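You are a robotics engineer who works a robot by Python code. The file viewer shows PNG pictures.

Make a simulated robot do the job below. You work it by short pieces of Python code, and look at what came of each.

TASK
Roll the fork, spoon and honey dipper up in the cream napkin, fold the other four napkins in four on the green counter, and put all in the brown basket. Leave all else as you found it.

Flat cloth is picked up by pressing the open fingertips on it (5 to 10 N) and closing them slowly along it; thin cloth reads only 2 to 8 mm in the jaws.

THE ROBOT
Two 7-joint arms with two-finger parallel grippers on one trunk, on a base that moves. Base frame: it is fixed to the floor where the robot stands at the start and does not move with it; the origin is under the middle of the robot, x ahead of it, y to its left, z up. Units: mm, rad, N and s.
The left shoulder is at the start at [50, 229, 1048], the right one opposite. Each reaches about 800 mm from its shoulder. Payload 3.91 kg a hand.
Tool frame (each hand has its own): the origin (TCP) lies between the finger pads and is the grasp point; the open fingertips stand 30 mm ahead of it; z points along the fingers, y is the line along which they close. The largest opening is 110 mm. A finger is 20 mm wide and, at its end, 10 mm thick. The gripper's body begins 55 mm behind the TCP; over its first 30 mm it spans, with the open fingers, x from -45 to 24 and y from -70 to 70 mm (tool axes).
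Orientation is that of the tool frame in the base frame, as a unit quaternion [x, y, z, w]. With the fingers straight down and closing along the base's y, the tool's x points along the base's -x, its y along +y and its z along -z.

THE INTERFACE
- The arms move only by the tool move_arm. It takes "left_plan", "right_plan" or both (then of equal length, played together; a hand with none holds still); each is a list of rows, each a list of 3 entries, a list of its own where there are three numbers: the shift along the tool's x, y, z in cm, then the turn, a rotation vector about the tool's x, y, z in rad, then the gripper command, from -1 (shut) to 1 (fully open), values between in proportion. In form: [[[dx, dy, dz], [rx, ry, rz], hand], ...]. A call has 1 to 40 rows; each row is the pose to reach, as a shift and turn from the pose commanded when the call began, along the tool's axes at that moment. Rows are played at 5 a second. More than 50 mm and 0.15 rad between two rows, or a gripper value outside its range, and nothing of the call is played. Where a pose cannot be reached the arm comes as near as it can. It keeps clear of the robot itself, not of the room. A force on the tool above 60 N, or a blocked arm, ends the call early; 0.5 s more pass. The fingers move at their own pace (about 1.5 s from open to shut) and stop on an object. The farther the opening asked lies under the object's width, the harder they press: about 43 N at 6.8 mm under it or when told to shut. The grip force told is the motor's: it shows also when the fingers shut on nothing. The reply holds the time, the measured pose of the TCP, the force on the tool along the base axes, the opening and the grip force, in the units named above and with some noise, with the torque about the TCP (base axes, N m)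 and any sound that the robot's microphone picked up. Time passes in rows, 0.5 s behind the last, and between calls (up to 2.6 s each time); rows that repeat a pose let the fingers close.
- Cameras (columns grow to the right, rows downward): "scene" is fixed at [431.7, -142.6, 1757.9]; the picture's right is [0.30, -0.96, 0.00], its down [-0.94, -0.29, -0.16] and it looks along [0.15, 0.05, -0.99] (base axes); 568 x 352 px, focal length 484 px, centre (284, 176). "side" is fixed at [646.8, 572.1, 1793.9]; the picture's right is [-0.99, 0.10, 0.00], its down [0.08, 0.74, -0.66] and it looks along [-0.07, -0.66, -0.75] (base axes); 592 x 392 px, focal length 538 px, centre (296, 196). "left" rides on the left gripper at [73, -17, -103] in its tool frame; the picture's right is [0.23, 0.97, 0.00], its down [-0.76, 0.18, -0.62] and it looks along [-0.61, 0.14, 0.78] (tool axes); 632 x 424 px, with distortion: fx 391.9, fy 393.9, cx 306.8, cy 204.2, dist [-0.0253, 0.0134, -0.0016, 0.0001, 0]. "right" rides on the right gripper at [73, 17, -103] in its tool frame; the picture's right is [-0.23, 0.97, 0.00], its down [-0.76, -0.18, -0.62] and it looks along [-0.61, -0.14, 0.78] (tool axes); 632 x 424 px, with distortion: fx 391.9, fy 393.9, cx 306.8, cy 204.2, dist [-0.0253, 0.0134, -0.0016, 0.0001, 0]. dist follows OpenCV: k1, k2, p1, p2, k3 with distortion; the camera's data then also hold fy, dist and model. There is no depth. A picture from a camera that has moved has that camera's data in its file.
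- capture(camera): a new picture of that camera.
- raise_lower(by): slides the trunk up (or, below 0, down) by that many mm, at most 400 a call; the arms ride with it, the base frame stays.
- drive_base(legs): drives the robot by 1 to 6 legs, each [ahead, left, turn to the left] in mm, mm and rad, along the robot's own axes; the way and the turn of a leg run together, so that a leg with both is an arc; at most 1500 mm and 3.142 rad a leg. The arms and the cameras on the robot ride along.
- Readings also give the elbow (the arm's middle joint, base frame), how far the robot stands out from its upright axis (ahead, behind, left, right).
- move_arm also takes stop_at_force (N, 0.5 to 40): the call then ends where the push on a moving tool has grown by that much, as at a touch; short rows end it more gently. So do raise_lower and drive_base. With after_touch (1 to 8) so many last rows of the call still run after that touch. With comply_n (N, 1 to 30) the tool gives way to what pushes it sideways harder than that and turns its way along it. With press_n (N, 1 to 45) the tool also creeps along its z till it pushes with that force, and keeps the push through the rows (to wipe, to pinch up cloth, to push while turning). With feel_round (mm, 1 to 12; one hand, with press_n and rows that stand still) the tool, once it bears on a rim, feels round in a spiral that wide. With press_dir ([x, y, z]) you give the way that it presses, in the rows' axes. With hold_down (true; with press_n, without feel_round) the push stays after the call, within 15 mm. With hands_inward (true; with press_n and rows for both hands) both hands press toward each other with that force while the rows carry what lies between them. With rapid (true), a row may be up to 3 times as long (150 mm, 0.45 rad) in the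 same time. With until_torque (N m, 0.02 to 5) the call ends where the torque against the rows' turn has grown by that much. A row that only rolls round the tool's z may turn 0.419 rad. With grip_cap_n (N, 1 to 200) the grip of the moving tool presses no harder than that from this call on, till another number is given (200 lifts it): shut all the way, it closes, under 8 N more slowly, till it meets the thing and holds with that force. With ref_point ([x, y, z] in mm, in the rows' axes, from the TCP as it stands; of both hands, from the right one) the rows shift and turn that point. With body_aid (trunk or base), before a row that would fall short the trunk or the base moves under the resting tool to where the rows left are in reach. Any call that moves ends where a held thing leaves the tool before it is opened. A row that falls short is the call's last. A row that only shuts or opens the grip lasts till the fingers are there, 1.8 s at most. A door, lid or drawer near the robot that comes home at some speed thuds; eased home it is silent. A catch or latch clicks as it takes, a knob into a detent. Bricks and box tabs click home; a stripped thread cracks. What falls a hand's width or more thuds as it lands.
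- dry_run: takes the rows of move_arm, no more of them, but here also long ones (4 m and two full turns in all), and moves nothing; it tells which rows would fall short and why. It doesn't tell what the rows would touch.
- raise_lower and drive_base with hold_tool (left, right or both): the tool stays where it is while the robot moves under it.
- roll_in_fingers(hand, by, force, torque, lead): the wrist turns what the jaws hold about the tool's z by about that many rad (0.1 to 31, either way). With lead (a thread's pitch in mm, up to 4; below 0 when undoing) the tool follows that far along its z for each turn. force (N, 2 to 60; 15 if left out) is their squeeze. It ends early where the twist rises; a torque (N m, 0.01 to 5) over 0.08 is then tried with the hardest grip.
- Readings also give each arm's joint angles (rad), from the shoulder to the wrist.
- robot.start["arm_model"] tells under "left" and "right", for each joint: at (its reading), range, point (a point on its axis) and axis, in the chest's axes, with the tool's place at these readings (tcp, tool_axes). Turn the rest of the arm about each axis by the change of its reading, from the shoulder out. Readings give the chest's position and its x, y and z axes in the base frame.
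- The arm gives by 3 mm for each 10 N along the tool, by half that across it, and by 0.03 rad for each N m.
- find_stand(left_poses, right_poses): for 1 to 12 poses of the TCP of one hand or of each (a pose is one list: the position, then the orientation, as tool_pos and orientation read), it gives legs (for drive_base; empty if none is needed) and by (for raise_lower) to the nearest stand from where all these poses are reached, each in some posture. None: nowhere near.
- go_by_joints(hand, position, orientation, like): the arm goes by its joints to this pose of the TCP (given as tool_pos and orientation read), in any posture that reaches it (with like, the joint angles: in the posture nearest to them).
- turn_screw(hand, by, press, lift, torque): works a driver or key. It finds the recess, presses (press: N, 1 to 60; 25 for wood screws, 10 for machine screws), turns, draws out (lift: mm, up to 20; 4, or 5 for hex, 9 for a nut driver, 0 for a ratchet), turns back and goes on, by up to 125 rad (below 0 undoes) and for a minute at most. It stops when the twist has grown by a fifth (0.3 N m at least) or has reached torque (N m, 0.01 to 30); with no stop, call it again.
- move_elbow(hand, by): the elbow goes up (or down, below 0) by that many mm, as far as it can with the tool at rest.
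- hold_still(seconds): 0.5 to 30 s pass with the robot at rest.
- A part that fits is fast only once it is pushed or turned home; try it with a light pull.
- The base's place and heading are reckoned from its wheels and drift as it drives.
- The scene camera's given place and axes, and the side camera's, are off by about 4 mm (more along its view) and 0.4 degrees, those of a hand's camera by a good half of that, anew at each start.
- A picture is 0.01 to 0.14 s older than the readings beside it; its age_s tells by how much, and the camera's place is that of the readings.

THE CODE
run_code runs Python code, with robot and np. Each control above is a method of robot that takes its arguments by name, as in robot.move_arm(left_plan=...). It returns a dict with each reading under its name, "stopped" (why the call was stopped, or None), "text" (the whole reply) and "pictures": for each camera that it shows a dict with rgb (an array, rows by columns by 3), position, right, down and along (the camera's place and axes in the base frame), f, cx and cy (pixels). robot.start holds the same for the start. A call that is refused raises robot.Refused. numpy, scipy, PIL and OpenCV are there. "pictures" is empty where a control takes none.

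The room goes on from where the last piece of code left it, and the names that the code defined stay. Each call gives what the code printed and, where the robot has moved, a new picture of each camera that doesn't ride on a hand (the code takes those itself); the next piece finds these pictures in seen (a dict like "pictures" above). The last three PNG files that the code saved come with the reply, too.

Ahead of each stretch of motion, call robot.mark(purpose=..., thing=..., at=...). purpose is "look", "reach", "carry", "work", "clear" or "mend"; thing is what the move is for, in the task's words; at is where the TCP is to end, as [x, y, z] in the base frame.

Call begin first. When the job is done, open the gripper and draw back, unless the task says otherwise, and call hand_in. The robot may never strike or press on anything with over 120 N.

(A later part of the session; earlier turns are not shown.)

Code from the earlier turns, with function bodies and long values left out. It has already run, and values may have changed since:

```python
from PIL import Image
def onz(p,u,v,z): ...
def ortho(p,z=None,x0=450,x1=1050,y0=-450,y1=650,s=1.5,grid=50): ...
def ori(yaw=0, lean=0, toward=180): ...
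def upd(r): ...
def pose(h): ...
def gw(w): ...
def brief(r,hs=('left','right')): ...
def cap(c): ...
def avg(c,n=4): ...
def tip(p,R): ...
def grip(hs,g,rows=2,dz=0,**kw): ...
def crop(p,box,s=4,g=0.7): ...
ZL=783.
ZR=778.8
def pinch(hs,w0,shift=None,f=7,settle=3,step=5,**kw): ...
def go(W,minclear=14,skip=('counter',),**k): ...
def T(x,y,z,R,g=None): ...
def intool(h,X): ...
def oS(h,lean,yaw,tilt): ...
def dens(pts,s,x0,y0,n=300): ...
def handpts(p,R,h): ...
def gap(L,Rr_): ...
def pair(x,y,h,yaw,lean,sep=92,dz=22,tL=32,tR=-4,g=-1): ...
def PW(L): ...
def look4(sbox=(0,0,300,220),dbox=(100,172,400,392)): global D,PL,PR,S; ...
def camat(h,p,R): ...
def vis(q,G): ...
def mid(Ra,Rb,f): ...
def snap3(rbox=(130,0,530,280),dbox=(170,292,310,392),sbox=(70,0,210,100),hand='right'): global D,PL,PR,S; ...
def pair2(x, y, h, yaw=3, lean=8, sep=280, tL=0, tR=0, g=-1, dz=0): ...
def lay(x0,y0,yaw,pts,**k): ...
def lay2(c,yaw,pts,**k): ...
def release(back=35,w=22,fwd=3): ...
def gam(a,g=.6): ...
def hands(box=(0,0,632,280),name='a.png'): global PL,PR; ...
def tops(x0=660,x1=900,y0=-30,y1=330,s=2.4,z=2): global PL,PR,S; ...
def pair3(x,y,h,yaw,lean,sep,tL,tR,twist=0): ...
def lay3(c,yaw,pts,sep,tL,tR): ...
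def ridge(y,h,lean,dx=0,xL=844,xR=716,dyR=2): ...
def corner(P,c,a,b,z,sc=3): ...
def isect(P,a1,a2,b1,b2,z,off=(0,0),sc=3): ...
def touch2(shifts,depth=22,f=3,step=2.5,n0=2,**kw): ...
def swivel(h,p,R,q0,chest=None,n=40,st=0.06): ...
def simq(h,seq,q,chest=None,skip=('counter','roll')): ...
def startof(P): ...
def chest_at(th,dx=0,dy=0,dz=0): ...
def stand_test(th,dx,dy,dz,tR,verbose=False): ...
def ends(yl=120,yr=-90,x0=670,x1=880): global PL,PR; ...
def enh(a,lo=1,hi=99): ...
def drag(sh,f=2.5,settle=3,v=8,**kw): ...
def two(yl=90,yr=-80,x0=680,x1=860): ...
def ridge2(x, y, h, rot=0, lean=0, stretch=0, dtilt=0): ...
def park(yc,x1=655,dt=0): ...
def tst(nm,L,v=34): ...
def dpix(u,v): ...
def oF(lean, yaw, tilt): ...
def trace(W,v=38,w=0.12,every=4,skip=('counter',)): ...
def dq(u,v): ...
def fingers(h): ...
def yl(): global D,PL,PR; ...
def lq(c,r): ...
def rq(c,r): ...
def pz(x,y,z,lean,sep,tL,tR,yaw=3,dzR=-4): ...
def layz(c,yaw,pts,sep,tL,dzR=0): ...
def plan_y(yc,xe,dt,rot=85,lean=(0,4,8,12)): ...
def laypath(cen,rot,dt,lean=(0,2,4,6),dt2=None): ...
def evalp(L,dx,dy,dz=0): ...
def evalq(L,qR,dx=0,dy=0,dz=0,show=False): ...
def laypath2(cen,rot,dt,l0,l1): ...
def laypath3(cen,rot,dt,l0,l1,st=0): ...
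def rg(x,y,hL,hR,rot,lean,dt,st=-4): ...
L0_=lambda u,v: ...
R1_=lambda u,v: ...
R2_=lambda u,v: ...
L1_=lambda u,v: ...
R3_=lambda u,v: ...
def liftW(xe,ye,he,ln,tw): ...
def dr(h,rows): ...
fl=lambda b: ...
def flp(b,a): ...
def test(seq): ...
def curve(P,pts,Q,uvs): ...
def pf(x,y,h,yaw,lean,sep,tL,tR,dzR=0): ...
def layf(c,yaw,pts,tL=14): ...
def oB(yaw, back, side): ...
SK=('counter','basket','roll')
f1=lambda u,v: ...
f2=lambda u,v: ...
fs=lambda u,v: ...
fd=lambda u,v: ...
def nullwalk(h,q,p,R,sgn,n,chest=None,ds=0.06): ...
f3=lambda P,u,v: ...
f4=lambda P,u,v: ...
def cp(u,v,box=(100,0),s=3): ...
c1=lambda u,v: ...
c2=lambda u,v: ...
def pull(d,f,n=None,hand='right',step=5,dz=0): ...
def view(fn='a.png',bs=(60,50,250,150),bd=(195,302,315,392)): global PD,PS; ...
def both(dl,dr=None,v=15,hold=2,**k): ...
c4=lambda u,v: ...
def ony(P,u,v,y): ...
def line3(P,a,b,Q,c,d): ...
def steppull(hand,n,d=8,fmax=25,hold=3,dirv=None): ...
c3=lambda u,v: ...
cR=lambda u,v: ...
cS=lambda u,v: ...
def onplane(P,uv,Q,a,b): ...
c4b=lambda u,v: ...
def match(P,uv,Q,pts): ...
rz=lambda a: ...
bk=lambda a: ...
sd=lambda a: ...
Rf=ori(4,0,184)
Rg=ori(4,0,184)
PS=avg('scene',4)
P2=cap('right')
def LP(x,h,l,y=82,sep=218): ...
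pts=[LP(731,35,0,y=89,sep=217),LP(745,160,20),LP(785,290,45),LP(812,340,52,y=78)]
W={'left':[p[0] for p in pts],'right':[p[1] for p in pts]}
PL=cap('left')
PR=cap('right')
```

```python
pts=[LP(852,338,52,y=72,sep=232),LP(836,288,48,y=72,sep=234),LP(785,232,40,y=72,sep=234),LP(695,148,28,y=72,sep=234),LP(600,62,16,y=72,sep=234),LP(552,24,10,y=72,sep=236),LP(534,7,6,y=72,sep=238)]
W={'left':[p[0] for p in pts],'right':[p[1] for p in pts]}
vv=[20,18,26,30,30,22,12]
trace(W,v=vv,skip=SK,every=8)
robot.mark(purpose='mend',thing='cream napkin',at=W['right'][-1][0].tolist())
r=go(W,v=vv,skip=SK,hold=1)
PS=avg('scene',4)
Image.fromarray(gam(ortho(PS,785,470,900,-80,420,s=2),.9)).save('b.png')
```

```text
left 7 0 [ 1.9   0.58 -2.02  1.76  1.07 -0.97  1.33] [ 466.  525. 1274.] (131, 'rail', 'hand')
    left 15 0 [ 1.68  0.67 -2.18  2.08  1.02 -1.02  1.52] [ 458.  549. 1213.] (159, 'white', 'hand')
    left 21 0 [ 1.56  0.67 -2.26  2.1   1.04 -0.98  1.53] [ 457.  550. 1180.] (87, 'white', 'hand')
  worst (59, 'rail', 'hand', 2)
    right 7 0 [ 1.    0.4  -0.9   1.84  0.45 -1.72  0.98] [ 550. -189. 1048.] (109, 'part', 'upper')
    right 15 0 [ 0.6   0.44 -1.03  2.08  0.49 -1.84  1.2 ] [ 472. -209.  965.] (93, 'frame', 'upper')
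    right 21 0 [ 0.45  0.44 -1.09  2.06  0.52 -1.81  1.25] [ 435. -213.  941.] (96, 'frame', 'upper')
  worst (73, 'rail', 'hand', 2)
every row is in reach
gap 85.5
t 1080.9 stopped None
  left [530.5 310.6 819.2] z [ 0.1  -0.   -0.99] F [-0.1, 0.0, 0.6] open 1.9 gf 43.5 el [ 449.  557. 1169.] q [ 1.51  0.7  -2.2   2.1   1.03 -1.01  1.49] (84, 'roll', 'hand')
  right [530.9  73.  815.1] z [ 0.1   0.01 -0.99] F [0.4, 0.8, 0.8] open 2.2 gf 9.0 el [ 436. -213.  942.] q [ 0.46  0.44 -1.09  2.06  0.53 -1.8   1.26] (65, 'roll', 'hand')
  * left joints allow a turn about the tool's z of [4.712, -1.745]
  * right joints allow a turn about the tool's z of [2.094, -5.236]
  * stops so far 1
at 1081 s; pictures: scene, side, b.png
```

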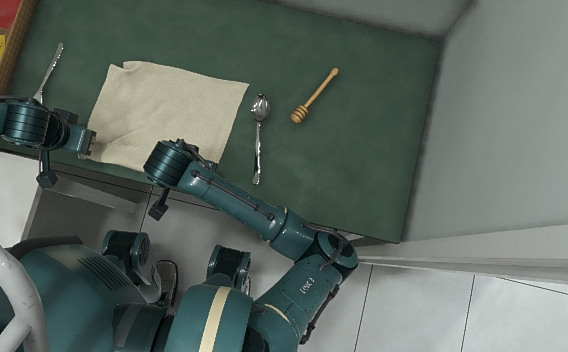

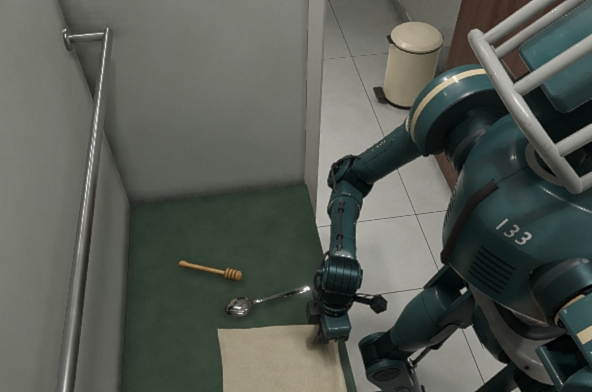

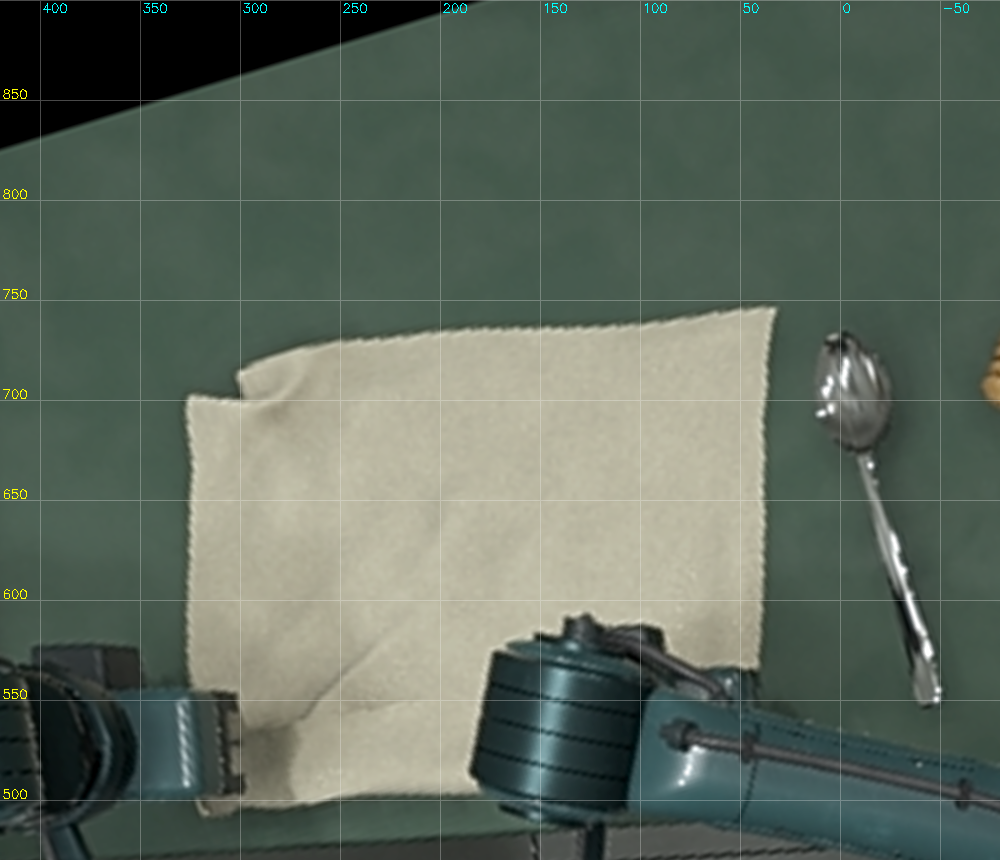

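```python
pts=[LP(538,40,4,y=74,sep=237),LP(560,180,6,y=80,sep=236),LP(580,335,14,y=85,sep=235)]
W={'left':[p[0] for p in pts],'right':[p[1] for p in pts]}
vv=[20,34,30]
trace(W,v=vv,skip=SK,every=6)
robot.mark(purpose='mend',thing='cream napkin',at=W['right'][-1][0].tolist())
r=go(W,v=vv,skip=SK,hold=3)
PL=cap('left');PR=cap('right');PS=avg('scene',4);PD=avg('side',4)
Image.fromarray(np.hstack([gam(PL['rgb'],.8),gam(PR['rgb'],.8)])).save('a.png')
Image.fromarray(np.hstack([crop(PD,(230,212,380,392),5,.8),crop(PS,(30,40,290,220),5,.8)])).save('b.png')
```

```text
left 5 0 [ 1.87  0.8  -2.03  2.21  1.49 -1.22  1.3 ] [ 421.  577. 1254.] (240, 'white', 'hand')
    left 11 0 [ 2.19  0.85 -1.81  2.15  1.82 -1.46  1.17] [ 382.  581. 1319.] (224, 'rail', 'hand')
    left 12 0 [ 2.21  0.85 -1.8   2.14  1.83 -1.47  1.16] [ 380.  580. 1322.] (225, 'rail', 'hand')
  worst (95, 'white', 'hand', 0)
    right 5 0 [ 0.98  0.44 -1.13  2.18  1.09 -1.99  1.55] [ 543. -200. 1042.] (98, 'part', 'upper')
    right 11 0 [ 1.57  0.43 -1.13  2.12  1.56 -1.99  1.69] [ 588. -190. 1204.] (105, 'part', 'upper')
    right 12 0 [ 1.6   0.43 -1.13  2.11  1.58 -1.99  1.69] [ 588. -190. 1212.] (106, 'part', 'upper')
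  worst (97, 'frame', 'upper', 0)
every row is in reach
gap 94.1
t 1084.2 stopped None
  left [ 572.4  317.4 1147.9] z [ 0.24  0.02 -0.97] F [-0.4, 0.1, 0.4] open 1.9 gf 43.2 el [ 382.  578. 1322.] q [ 2.2   0.84 -1.79  2.14  1.83 -1.48  1.17] (225, 'rail', 'hand')
  right [ 571.8   85.5 1143.6] z [ 0.24  0.01 -0.97] F [0.4, 0.7, 0.5] open 2.2 gf 8.7 el [ 571. -210. 1277.] q [ 1.85  0.5  -1.38  2.1   1.71 -1.75  1.67] (87, 'part', 'upper')
  * left_mean force [-0.51, 0.17, 0.63]
  * right_mean force [0.43, 0.92, 0.51]
  * left joints allow a turn about the tool's z of [4.189, -2.094]
  * right joints allow a turn about the tool's z of [1.396, -4.712]
  * stops so far 1
at 1086 s; pictures: scene, side, a.png
```

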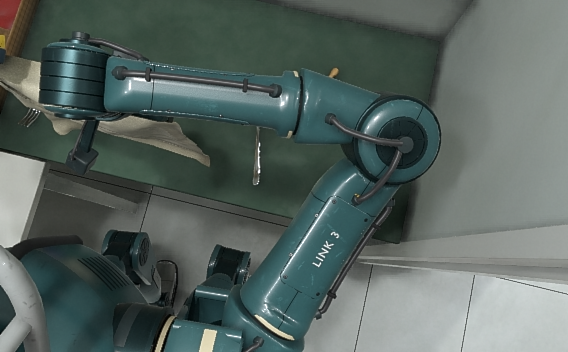

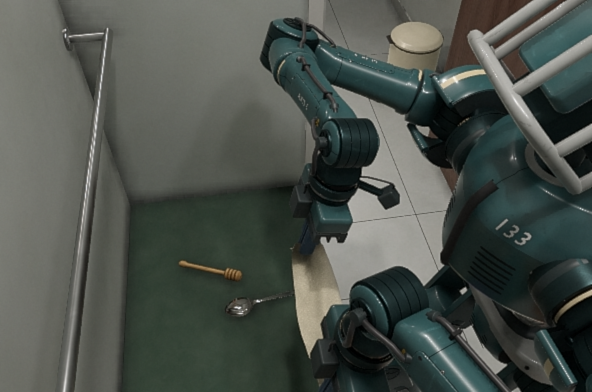

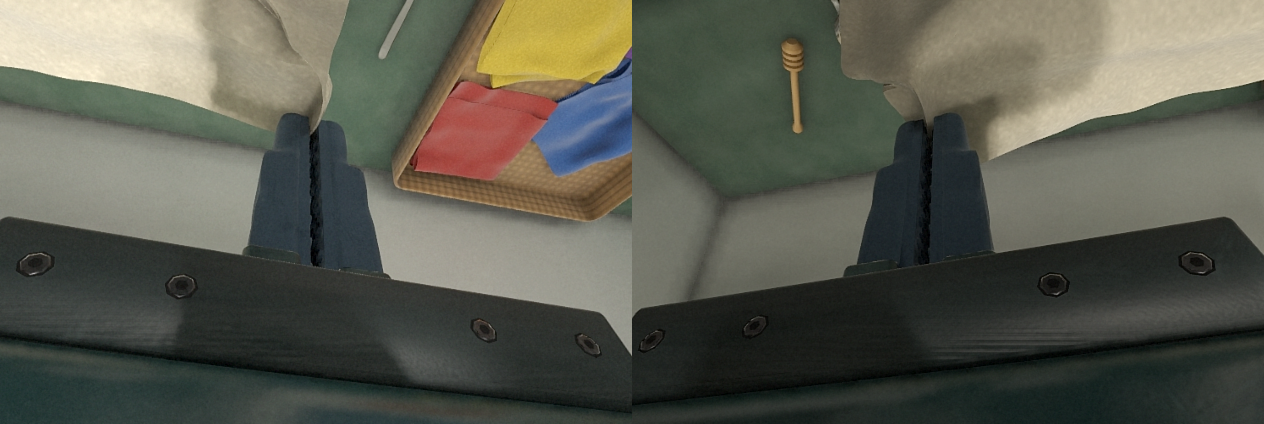

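```python
pts=[LP(584,285,14,y=80,sep=235),LP(625,232,14,y=76,sep=235),LP(705,150,14,y=74,sep=235),LP(788,62,14,y=74,sep=236),LP(820,24,13,y=74,sep=237),LP(836,7,12,y=74,sep=238)]
W={'left':[p[0] for p in pts],'right':[p[1] for p in pts]}
vv=[18,24,30,30,20,12]
trace(W,v=vv,skip=SK,every=6)
robot.mark(purpose='mend',thing='cream napkin',at=W['right'][-1][0].tolist())
r=go(W,v=vv,skip=SK,hold=1)
PS=avg('scene',4)
Image.fromarray(gam(ortho(PS,785,470,900,-80,420,s=2),.9)).save('b.png')
```

```text
left 5 0 [ 2.    0.77 -1.92  2.09  1.58 -1.29  1.21] [ 420.  567. 1286.] (203, 'rail', 'hand')
    left 11 0 [ 1.68  0.5  -2.    1.53  1.47 -1.05  0.99] [ 490.  507. 1216.] (148, 'back', 'hand')
    left 17 0 [ 1.38  0.18 -1.94  0.76  1.61 -0.97  0.55] [ 524.  414. 1129.] (56, 'back', 'hand')
    left 19 0 [ 1.34  0.12 -1.92  0.62  1.64 -0.98  0.47] [ 525.  396. 1119.] (47, 'back', 'hand')
  worst (47, 'back', 'hand', 19)
    right 5 0 [ 1.67  0.56 -1.55  2.1   1.44 -1.6   1.59] [ 575. -228. 1222.] (69, 'part', 'upper')
    right 11 0 [ 1.45  0.49 -1.69  1.62  1.22 -1.32  1.25] [ 582. -206. 1159.] (90, 'part', 'upper')
    right 17 0 [ 1.28  0.25 -1.7   0.96  1.27 -1.1   0.87] [ 584. -135. 1106.] (70, 'back', 'hand')
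    right 19 0 [ 1.27  0.21 -1.69  0.87  1.3  -1.09  0.81] [ 583. -122. 1100.] (60, 'back', 'hand')
  worst (60, 'back', 'hand', 19)
every row is in reach
gap 90.9
t 1090.3 stopped None
  left [830.  311.1 818.8] z [ 0.21  0.01 -0.98] F [-0.2, 0.2, 0.8] open 1.9 gf 43.5 el [ 525.  397. 1117.] q [ 1.34  0.12 -1.9   0.63  1.62 -0.98  0.47] (47, 'back', 'hand')
  right [831.9  74.  816.8] z [ 0.22  0.02 -0.98] F [0.3, 0.9, 0.7] open 2.2 gf 8.9 el [ 583. -123. 1100.] q [ 1.26  0.21 -1.68  0.87  1.28 -1.09  0.81] (59, 'back', 'hand')
  * left joints allow a turn about the tool's z of [3.316, -2.443]
  * right joints allow a turn about the tool's z of [2.269, -3.84]
  * stops so far 1
at 1090 s; pictures: scene, side, b.png
```

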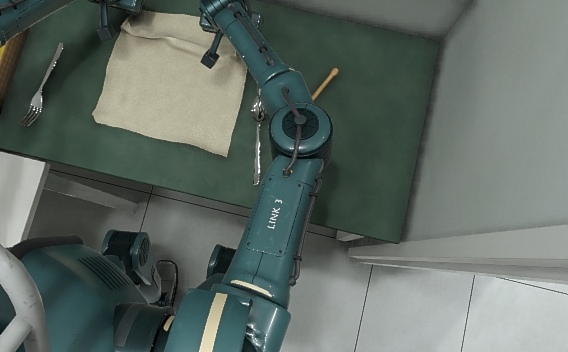

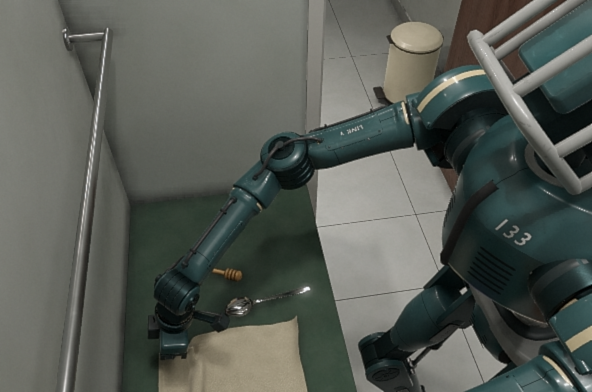

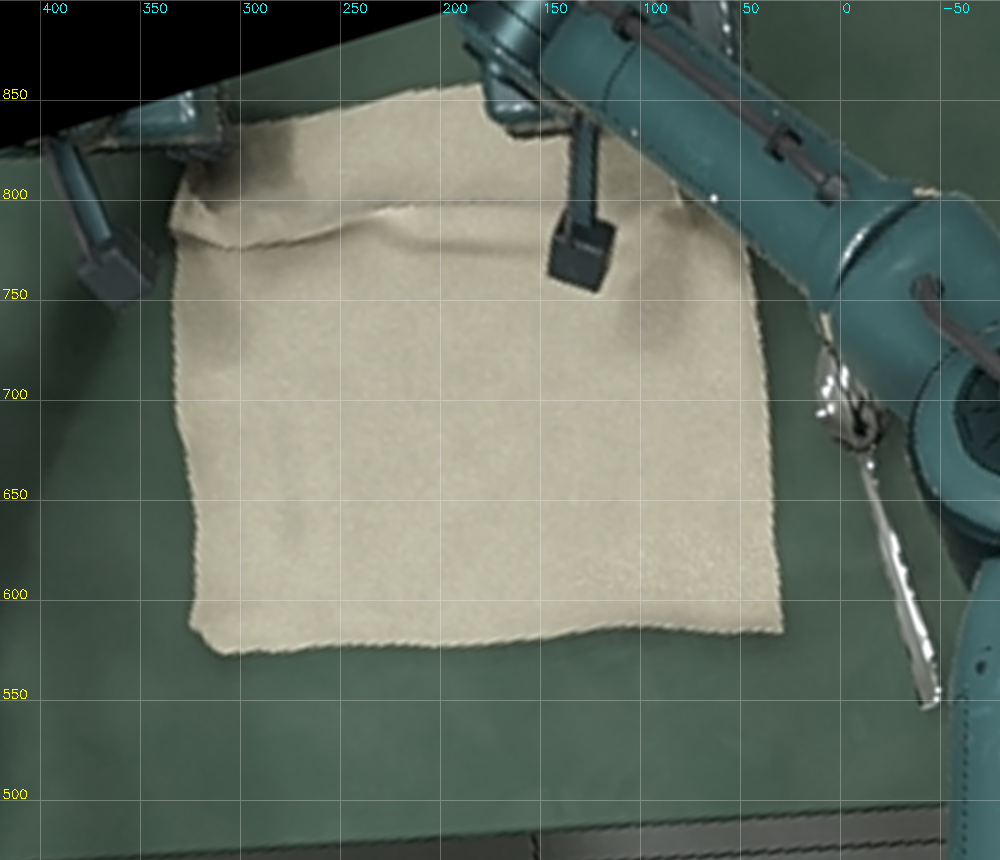

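```python
robot.mark(purpose='clear',thing='cream napkin',at=[790,40,ZR+90])
pl,Rl=pose('left');pr,Rr_=pose('right')
W={'left':[(pl+[2,6,-2],Rl,gw(26)),(pl+[-4,10,40],Rl,gw(34))],
   'right':[(pr+[2,-6,-2],Rr_,gw(26)),(pr+[-4,-10,40],Rr_,gw(34))]}
r=go(W,v=[10,18],skip=SK,quiet=True)
Rs=ori(14,0,194);Rk=ori(-1,0,180)
W={'left':[T(750,390,ZL+75,ori(0,6,180),gw(34)),T(655,441,ZL+55,Rk,gw(34))],
   'right':[T(740,20,ZR+75,ori(10,6,190),gw(34)),T(635,-27,ZR+55,Rs,gw(34))]}
trace(W,v=34,skip=SK)
robot.mark(purpose='reach',thing='spoon',at=tip([635,-27,ZR],Rs).tolist())
r=go(W,v=34,skip=SK)
PS=avg('scene',6);PL=avg('left',2);PR=avg('right',2)
Image.fromarray(gam(ortho(PS,785,520,900,-60,380,s=2.3),.9)).save('b.png')
Image.fromarray(np.hstack([ortho(PL,ZL+8,560,760,380,500,s=4.5,grid=10),ortho(PR,ZR+8,560,760,-80,40,s=4.5,grid=10)])).save('a.png')
```

```text
left 3 0 [ 1.54  0.55 -1.92  1.25  1.6  -1.12  0.59] [ 482.  520. 1180.] (107, 'back', 'hand')
    left 7 0 [ 1.56  0.81 -1.99  1.55  1.57 -1.14  0.6 ] [ 427.  579. 1185.] (179, 'back', 'hand')
    left 8 0 [ 1.56  0.83 -2.    1.58  1.56 -1.14  0.6 ] [ 422.  583. 1185.] (186, 'back', 'hand')
  worst (58, 'back', 'hand', 0)
    right 3 0 [ 1.39  0.57 -1.69  1.51  1.33 -1.28  0.95] [ 570. -231. 1143.] (65, 'part', 'upper')
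    right 7 0 [ 1.35  0.79 -1.75  1.88  1.31 -1.3   1.03] [ 537. -292. 1142.] (7, 'part', 'upper')
    right 8 0 [ 1.34  0.81 -1.76  1.91  1.3  -1.3   1.03] [ 533. -296. 1141.] (3, 'frame', 'upper')
  worst (3, 'frame', 'upper', 8)
every row is in reach
gap 131.7
Traceback (most recent call last):
  File "code481", line 11, in <module>
    r=go(W,v=34,skip=SK)
  File "code57", line 7, in go
    if pr['clear'][0]<min(minclear,c0-1): raise RuntimeError('clearance %s %s'%(h,pr))
                                          ^^^^^^^^^^^^^^^^^^^^^^^^^^^^^^^^^^^^^^^^^^^^
RuntimeError: clearance right {'clear': (3, 'frame', 'upper', 8), 'ikerr': np.float64(0.0), 'lim': np.float64(0.61), 'q': [1.34, 0.81, -1.76, 1.91, 1.3, -1.3, 1.03], 'el': [533.0, -296.0, 1141.0]}
at 1092 s; pictures: scene, side
```

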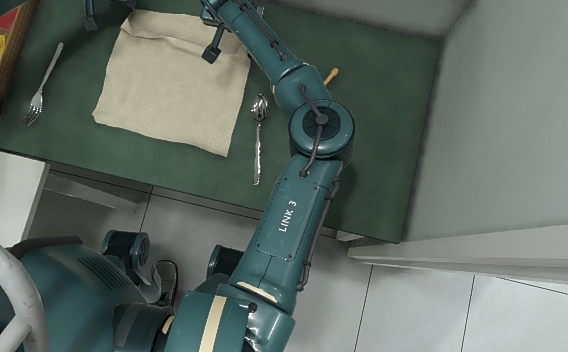

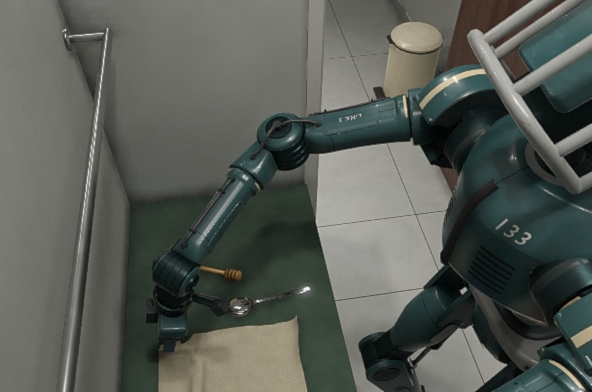

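```python
robot.mark(purpose='reach',thing='spoon',at=tip([635,-27,ZR],Rs).tolist())
r=upd(robot.move_elbow(hand='right',by=-150));brief(r,['right'])
trace(W,v=34,skip=SK)
r=go(W,v=34,skip=SK)
PS=avg('scene',6);PL=avg('left',2);PR=avg('right',2)
Image.fromarray(gam(ortho(PS,785,520,900,-60,380,s=2.3),.9)).save('b.png')
Image.fromarray(np.hstack([ortho(PL,ZL+8,560,760,380,500,s=4.5,grid=10),ortho(PR,ZR+8,560,760,-80,40,s=4.5,grid=10)])).save('a.png')
```

```text
t 1094.2 stopped None
  right [827.6  63.5 856.4] z [ 0.21  0.02 -0.98] F [0.5, 0.9, 0.7] open 34.4 gf 0.1 el [523. -77. 998.] q [ 0.82  0.   -0.44  1.02  0.24 -1.58  0.42] (64, 'back', 'hand')
  * right hand out of reach, approached as far as the arm can row 1
  * stops so far 1
    left 3 0 [ 1.54  0.55 -1.92  1.25  1.6  -1.12  0.59] [ 482.  520. 1180.] (107, 'back', 'hand')
    left 7 0 [ 1.56  0.81 -1.99  1.55  1.57 -1.14  0.6 ] [ 427.  579. 1186.] (179, 'back', 'hand')
    left 8 0 [ 1.56  0.83 -2.    1.57  1.56 -1.13  0.6 ] [ 422.  583. 1185.] (186, 'back', 'hand')
  worst (58, 'back', 'hand', 0)
    right 3 0 [ 0.62  0.13 -0.41  1.51  0.33 -1.93  0.38] [ 484. -124.  956.] (137, 'back', 'hand')
    right 7 0 [ 0.46  0.44 -0.55  1.88  0.66 -1.99  0.58] [ 443. -219.  948.] (88, 'frame', 'upper')
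    right 8 0 [ 0.43  0.46 -0.55  1.91  0.66 -1.99  0.58] [ 436. -225.  947.] (85, 'frame', 'upper')
  worst (74, 'back', 'hand', 0)
every row is in reach
gap 132.1
t 1096.5 stopped None
  left [654.6 439.9 868.3] z [-0.01  0.   -1.  ] F [0.3, -0.2, 0.5] open 33.5 gf 0.1 el [ 425.  581. 1190.] q [ 1.58  0.82 -2.04  1.58  1.58 -1.12  0.61] (44, 'basket', 'hand')
  right [635.4 -26.7 864.2] z [-0.  0. -1.] F [0.6, 0.4, 0.7] open 34.4 gf 0.1 el [ 435. -223.  945.] q [ 0.43  0.45 -0.54  1.91  0.66 -2.    0.58] (87, 'frame', 'upper')
  * left joints allow a turn about the tool's z of [3.491, -2.269]
  * right joints allow a turn about the tool's z of [2.443, -3.84]
  * stops so far 1
at 1096 s; pictures: scene, side, b.png, a.png
```

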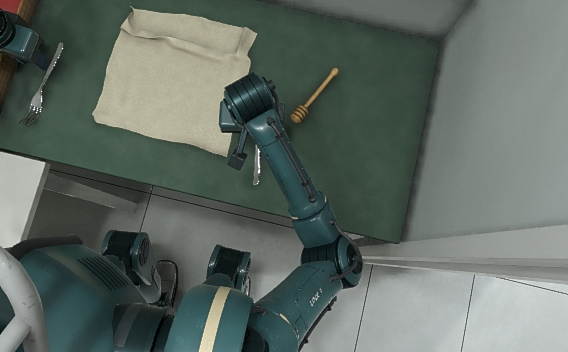

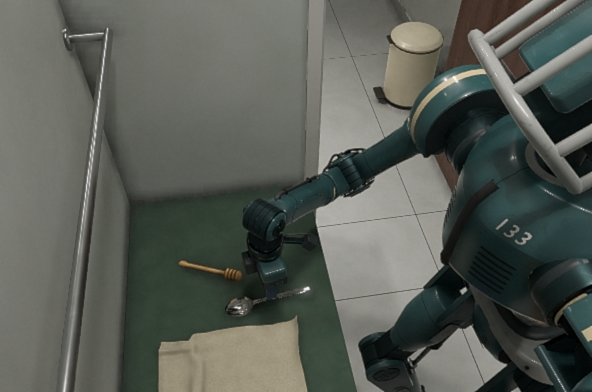

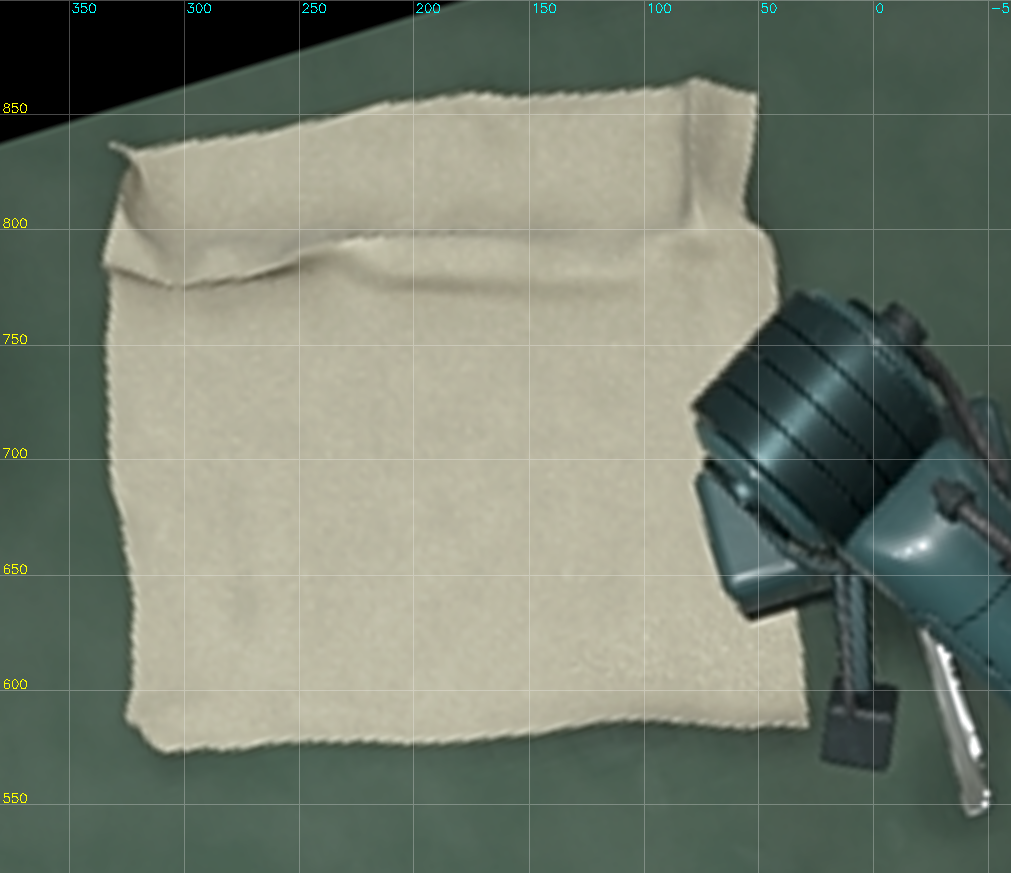

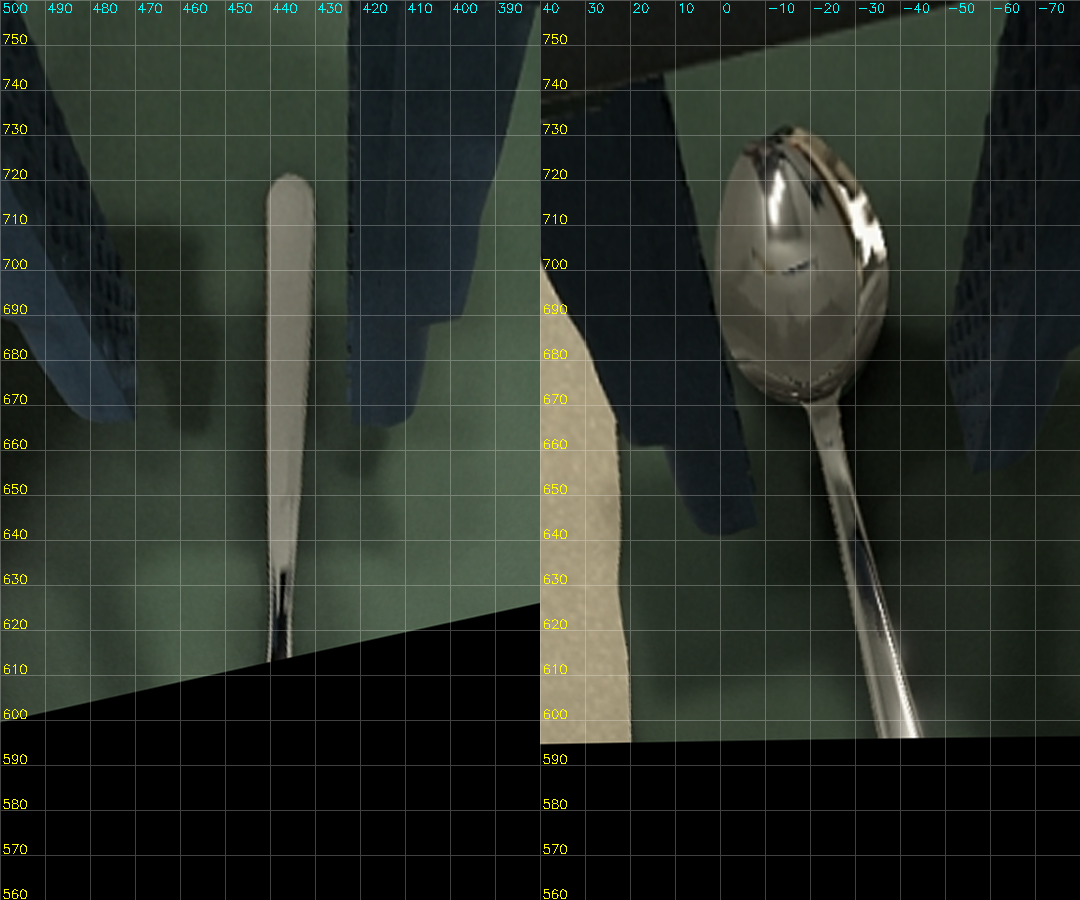

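```python
Rs=ori(13,0,194);Rk=ori(-1.5,0,180)
robot.mark(purpose='reach',thing='spoon and fork',at=tip([635,-31,ZR],Rs).tolist())
r=go({'left':[T(638,438,ZL+8,Rk,gw(30))],'right':[T(635,-30.5,ZR+8,Rs,gw(30))]},v=22,skip=SK,quiet=True,minclear=5)
r=touch2({'left':[0,0],'right':[0,0]},depth=14,f=2.5,step=2)
A=cap('left');B=cap('right')
r=grip(['left','right'],-1,rows=2,dz=0.5)
A2=cap('left');B2=cap('right')
Image.fromarray(np.hstack([crop(x,(200,0,440,280),2,.8) for x in (A,A2,B,B2)])).save('a.png')
```

```text
t 1099.4 stopped stopped in row 6 (left hand): the force on the tool changed by as much as was asked; the commanded pose now lies on the row's line, as far along as the tool got
  left [637.3 437.7 813. ] z [ 0. -0. -1.] F [-0.1, 0.0, 1.1] open 30.7 gf 0.1 el [ 425.  579. 1164.] q [ 1.48  0.81 -2.06  1.56  1.5  -1.    0.64] (7, 'basket', 'hand')
  right [634.8 -31.2 809. ] z [-0. -0. -1.] F [0.4, 0.2, 0.8] open 31.6 gf 0.0 el [ 426. -241.  947.] q [ 0.4   0.52 -0.65  1.81  0.66 -1.8   0.6 ] (52, 'roll', 'hand')
  * left joints allow a turn about the tool's z of [3.491, -2.269]
  * right joints allow a turn about the tool's z of [2.618, -4.014]
  * stops so far 1
  * stopped in row 6 (left hand) the force on the tool changed by as much as was asked; the commanded pose now lies on the row's line, as far along as the tool got
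  tips [array([637.4, 437.6, 783. ]), array([634.7, -31.2, 779. ])]
t 1100.4 stopped None
  left [638.5 438.  813. ] z [ 0. -0. -1.] F [0.2, -0.2, 0.7] open 6.8 gf 43.3 el [ 426.  578. 1164.] q [ 1.47  0.81 -2.06  1.56  1.5  -1.01  0.64] (7, 'basket', 'hand')
  right [634.8 -31.2 809. ] z [-0. -0. -1.] F [0.4, 0.3, 0.9] open 6.2 gf 43.3 el [ 426. -241.  947.] q [ 0.4   0.52 -0.65  1.81  0.66 -1.8   0.6 ] (52, 'roll', 'hand')
  * left joints allow a turn about the tool's z of [3.491, -2.269]
  * right joints allow a turn about the tool's z of [2.618, -4.014]
  * stops so far 1
at 1100 s; pictures: scene, side, a.png
```

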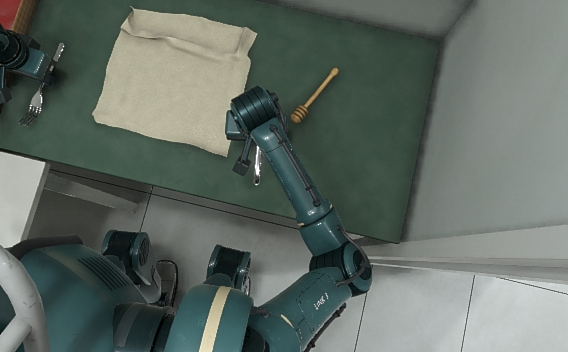

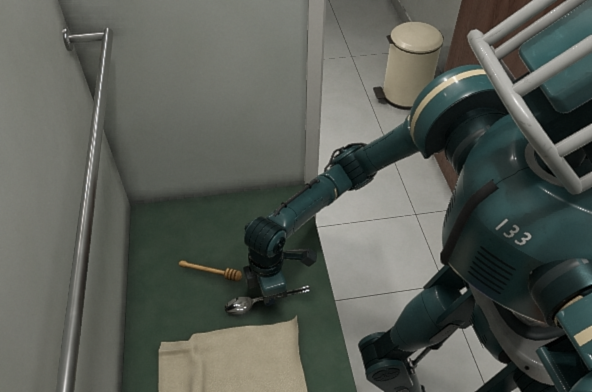

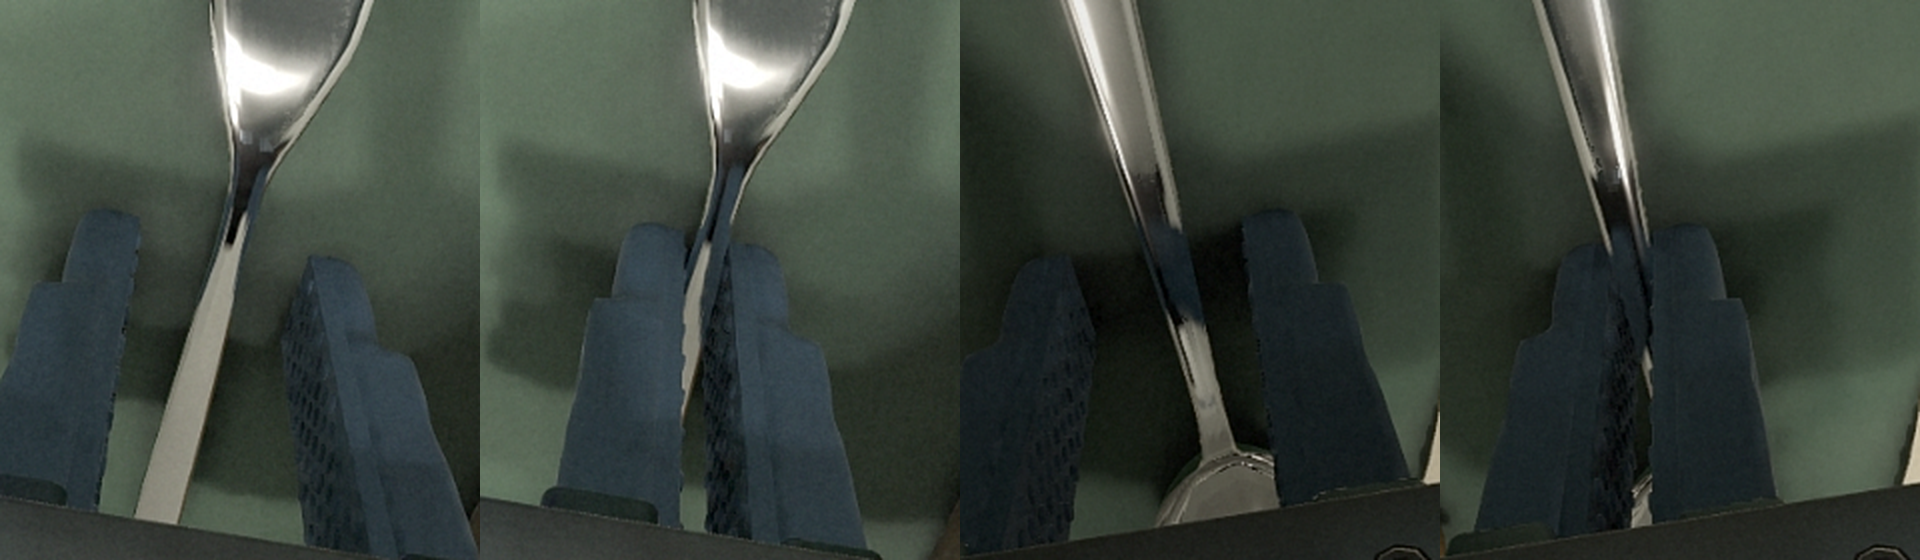

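```python
Rp=ori(94);Rq=ori(-86)
W={'right':[T(637,-25,ZR+35,ori(16),-1),T(665,80,ZR+60,ori(60),-1),T(678,166,ZR+32,Rp,-1),T(678,169,ZR+8,Rp,-1)],
   'left':[T(639,432,ZL+40,Rk,-1),T(650,385,ZL+85,ori(-30),-1),T(665,365,ZL+85,ori(-70),-1),T(670,360,ZL+80,Rq,-1)]}
vv=[20,36,34,12]
trace(W,v=vv,skip=SK)
robot.mark(purpose='carry',thing='spoon',at=W['right'][-1][0].tolist())
r=go(W,v=vv,skip=SK,quiet=True,minclear=5)
r=touch2({'right':[0,0]},depth=10,f=1.5,step=1.5)
PS=avg('scene',4);PR=cap('right')
Image.fromarray(gam(ortho(PS,785,520,900,-60,380,s=2),.9)).save('b.png')
Image.fromarray(ortho(PR,ZR+5,560,780,100,340,s=3,grid=20)).save('a.png')
```

```text
right 3 0 [ 0.51  0.5  -0.68  1.85  0.73 -1.9   0.47] [ 452. -233.  960.] (73, 'frame', 'upper')
    right 7 0 [ 0.7   0.36 -0.85  1.7   0.77 -1.89  0.14] [ 497. -184.  977.] (117, 'frame', 'upper')
    right 11 0 [ 0.82  0.2  -0.99  1.49  0.79 -1.81 -0.2 ] [ 524. -131.  995.] (168, 'frame', 'upper')
    right 15 0 [ 0.88  0.09 -1.09  1.3   0.8  -1.69 -0.53] [ 532.  -95. 1005.] (178, 'back', 'hand')
    right 18 0 [ 0.86  0.08 -1.11  1.25  0.78 -1.64 -0.55] [ 527.  -91. 1000.] (178, 'back', 'hand')
  worst (71, 'frame', 'upper', 2)
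    left 3 0 [ 1.58  0.84 -2.03  1.66  1.54 -1.12  0.58] [ 421.  584. 1189.] (185, 'white', 'hand')
    left 7 0 [ 1.63  0.78 -2.01  1.69  1.57 -1.18  0.35] [ 435.  572. 1201.] (194, 'back', 'hand')
    left 11 0 [ 1.63  0.72 -1.99  1.66  1.58 -1.18 -0.01] [ 448.  560. 1201.] (176, 'back', 'hand')
    left 15 0 [ 1.62  0.68 -1.98  1.62  1.59 -1.19 -0.46] [ 457.  550. 1199.] (170, 'back', 'hand')
    left 18 0 [ 1.61  0.66 -1.98  1.59  1.59 -1.18 -0.7 ] [ 462.  545. 1196.] (175, 'back', 'hand')
  worst (148, 'white', 'hand', 0)
every row is in reach
gap 90.9
t 1106.6 stopped stopped in row 7 (right hand): the force on the tool changed by as much as was asked; the commanded pose now lies on the row's line, as far along as the tool got
  right [678.  170.2 808.6] z [ 0. -0. -1.] F [0.4, 0.3, 0.9] open 6.2 gf 43.1 el [ 537.  -94. 1013.] q [ 0.92  0.1  -1.22  1.22  0.87 -1.57 -0.51] (52, 'roll', 'hand')
  * right joints allow a turn about the tool's z of [4.014, -2.618]
  * stops so far 1
  * stopped in row 7 (right hand) the force on the tool changed by as much as was asked; the commanded pose now lies on the row's line, as far along as the tool got
  tips [array([678.1, 170.1, 778.6])]
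at 1107 s; pictures: scene, side, b.png, a.png
```

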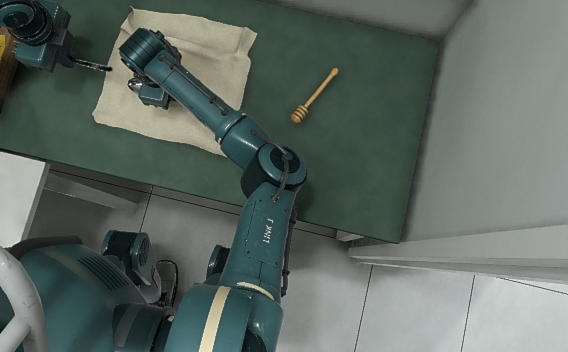

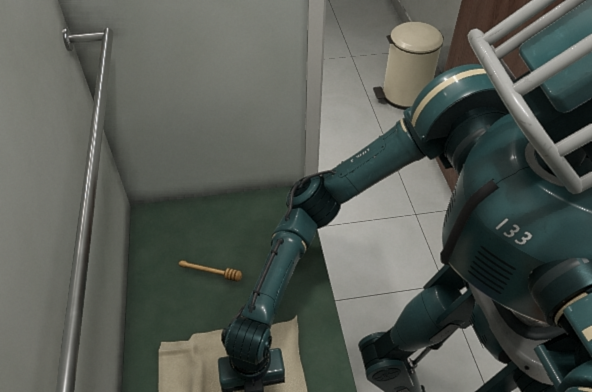

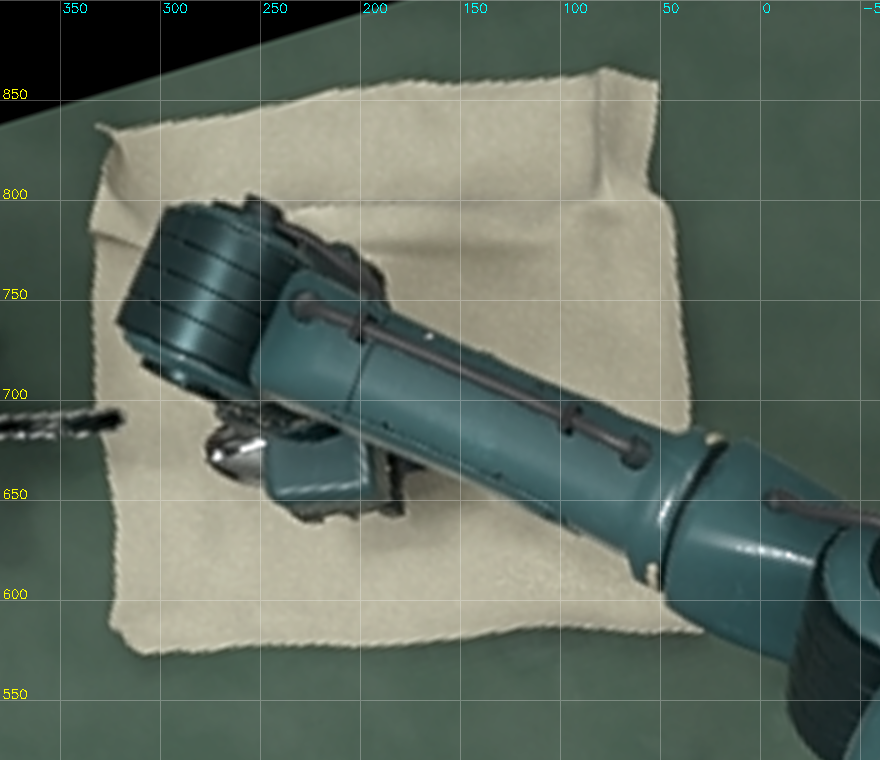

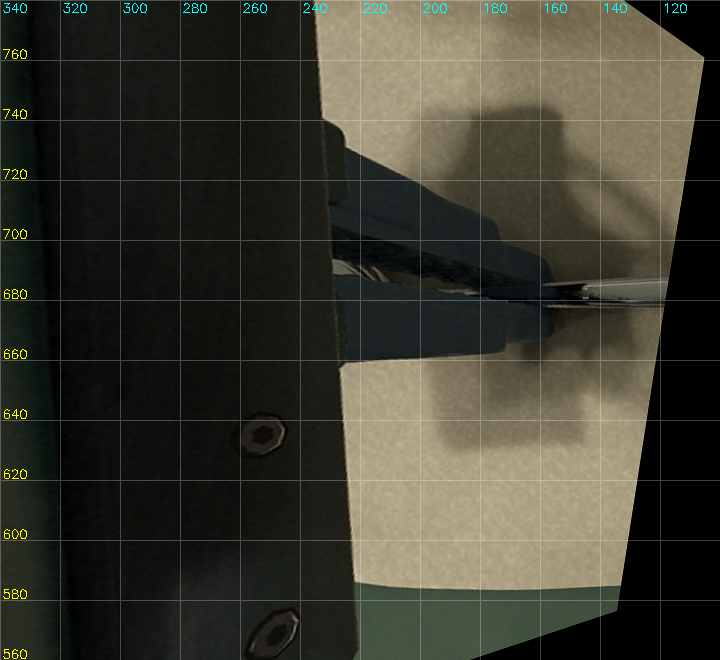

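```python
PS=avg('scene',6);hd=onz(PS,296.5,121,792);kn=onz(PS,336,70,786);print(hd.round(),kn.round())
dv=(kn-hd)[:2];yd=np.degrees(np.arctan2(dv[1],dv[0]));gp=hd[:2]+dv/np.linalg.norm(dv)*62+[2,-9];print(yd,gp,np.linalg.norm(dv))
robot.mark(purpose='clear',thing='spoon',at=[678,150,ZR+90])
r=grip('right',gw(22),rows=2,dz=2.5)
Rd=ori(yd)
W={'right':[T(678,168,ZR+40,Rp,gw(28)),T(700,60,ZR+75,ori(45),gw(34)),T(gp[0],gp[1]+10,ZR+60,ori(yd+6),gw(36)),T(*gp,ZR+45,Rd,gw(36))],
   'left':[T(670,356,ZL+80,Rq,-1),T(672,290,ZL+75,Rq,-1),T(677,170,ZL+55,Rq,-1),T(678,162,ZL+40,Rq,-1)]}
vv=[18,36,36,20]
trace(W,v=vv,skip=SK)
robot.mark(purpose='carry',thing='fork',at=W['left'][-1][0].tolist())
r=go(W,v=vv,skip=SK)
PL=avg('left',2);PR=avg('right',2);PS=avg('scene',4)
Image.fromarray(np.hstack([crop(PL,(150,0,450,280),3,.9),ortho(PR,ZR+10,680,860,-180,-50,s=4.667,grid=10)[:840]])).save('a.png')
Image.fromarray(gam(ortho(PS,790,560,800,0,360,s=3),.9)).save('b.png')
```

```text
[697. -87. 792.] [ 829. -134.  786.]
-19.45564631181474 [ 757.00948875 -117.06224392] 140.46976951974224
t 1107.1 stopped None
  right [678.1 169.2 811. ] z [ 0. -0. -1.] F [0.4, 0.3, 0.9] open 22.3 gf 0.1 el [ 537.  -96. 1013.] q [ 0.92  0.1  -1.22  1.23  0.87 -1.57 -0.51] (54, 'roll', 'hand')
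  * right joints allow a turn about the tool's z of [4.014, -2.618]
  * stops so far 1
    right 3 0 [ 0.95  0.14 -1.15  1.35  0.9  -1.7  -0.33] [ 545. -106. 1024.] (172, 'back', 'hand')
    right 7 0 [ 0.9   0.28 -1.02  1.49  0.89 -1.79  0.04] [ 538. -153. 1017.] (145, 'part', 'upper')
    right 11 0 [ 0.84  0.42 -0.88  1.55  0.88 -1.82  0.35] [ 522. -199. 1012.] (101, 'frame', 'upper')
    right 15 0 [ 0.79  0.53 -0.75  1.48  0.87 -1.79  0.58] [ 509. -234. 1014.] (66, 'part', 'upper')
    right 19 0 [ 0.73  0.59 -0.64  1.4   0.84 -1.75  0.84] [ 494. -253. 1010.] (48, 'frame', 'upper')
    right 20 0 [ 0.72  0.59 -0.63  1.39  0.83 -1.73  0.86] [ 491. -253. 1008.] (48, 'frame', 'upper')
  worst (48, 'frame', 'upper', 19)
    left 3 0 [ 1.58  0.64 -1.95  1.59  1.57 -1.2  -0.68] [ 465.  541. 1192.] (175, 'back', 'hand')
    left 7 0 [ 1.57  0.55 -1.95  1.58  1.57 -1.2  -0.6 ] [ 482.  520. 1189.] (176, 'back', 'hand')
    left 11 0 [ 1.56  0.44 -1.93  1.54  1.57 -1.2  -0.52] [ 501.  490. 1185.] (177, 'back', 'hand')
    left 15 0 [ 1.53  0.28 -1.92  1.46  1.57 -1.21 -0.44] [ 521.  445. 1176.] (179, 'back', 'hand')
    left 19 0 [ 1.47  0.14 -1.92  1.34  1.56 -1.2  -0.41] [ 531.  403. 1160.] (179, 'back', 'hand')
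    left 20 0 [ 1.46  0.13 -1.93  1.32  1.55 -1.19 -0.41] [ 531.  399. 1155.] (178, 'back', 'hand')
  worst (174, 'back', 'hand', 0)
every row is in reach
gap 86.3
t 1111.8 stopped None
  right [ 756.5 -117.1  853.5] z [ 0.    0.01 -1.  ] F [0.4, 0.4, 1.0] open 35.3 gf 0.1 el [ 490. -253. 1007.] q [ 0.71  0.59 -0.62  1.39  0.83 -1.74  0.86] (48, 'frame', 'upper')
  left [677.4 161.8 853.2] z [ 0.  0. -1.] F [0.1, 0.1, 0.3] open 6.8 gf 42.7 el [ 531.  400. 1154.] q [ 1.45  0.13 -1.92  1.32  1.54 -1.2  -0.41] (96, 'roll', 'hand')
  * left joints allow a turn about the tool's z of [2.443, -3.316]
  * right joints allow a turn about the tool's z of [2.967, -4.014]
  * stops so far 1
at 1112 s; pictures: scene, side, a.png, b.png
```

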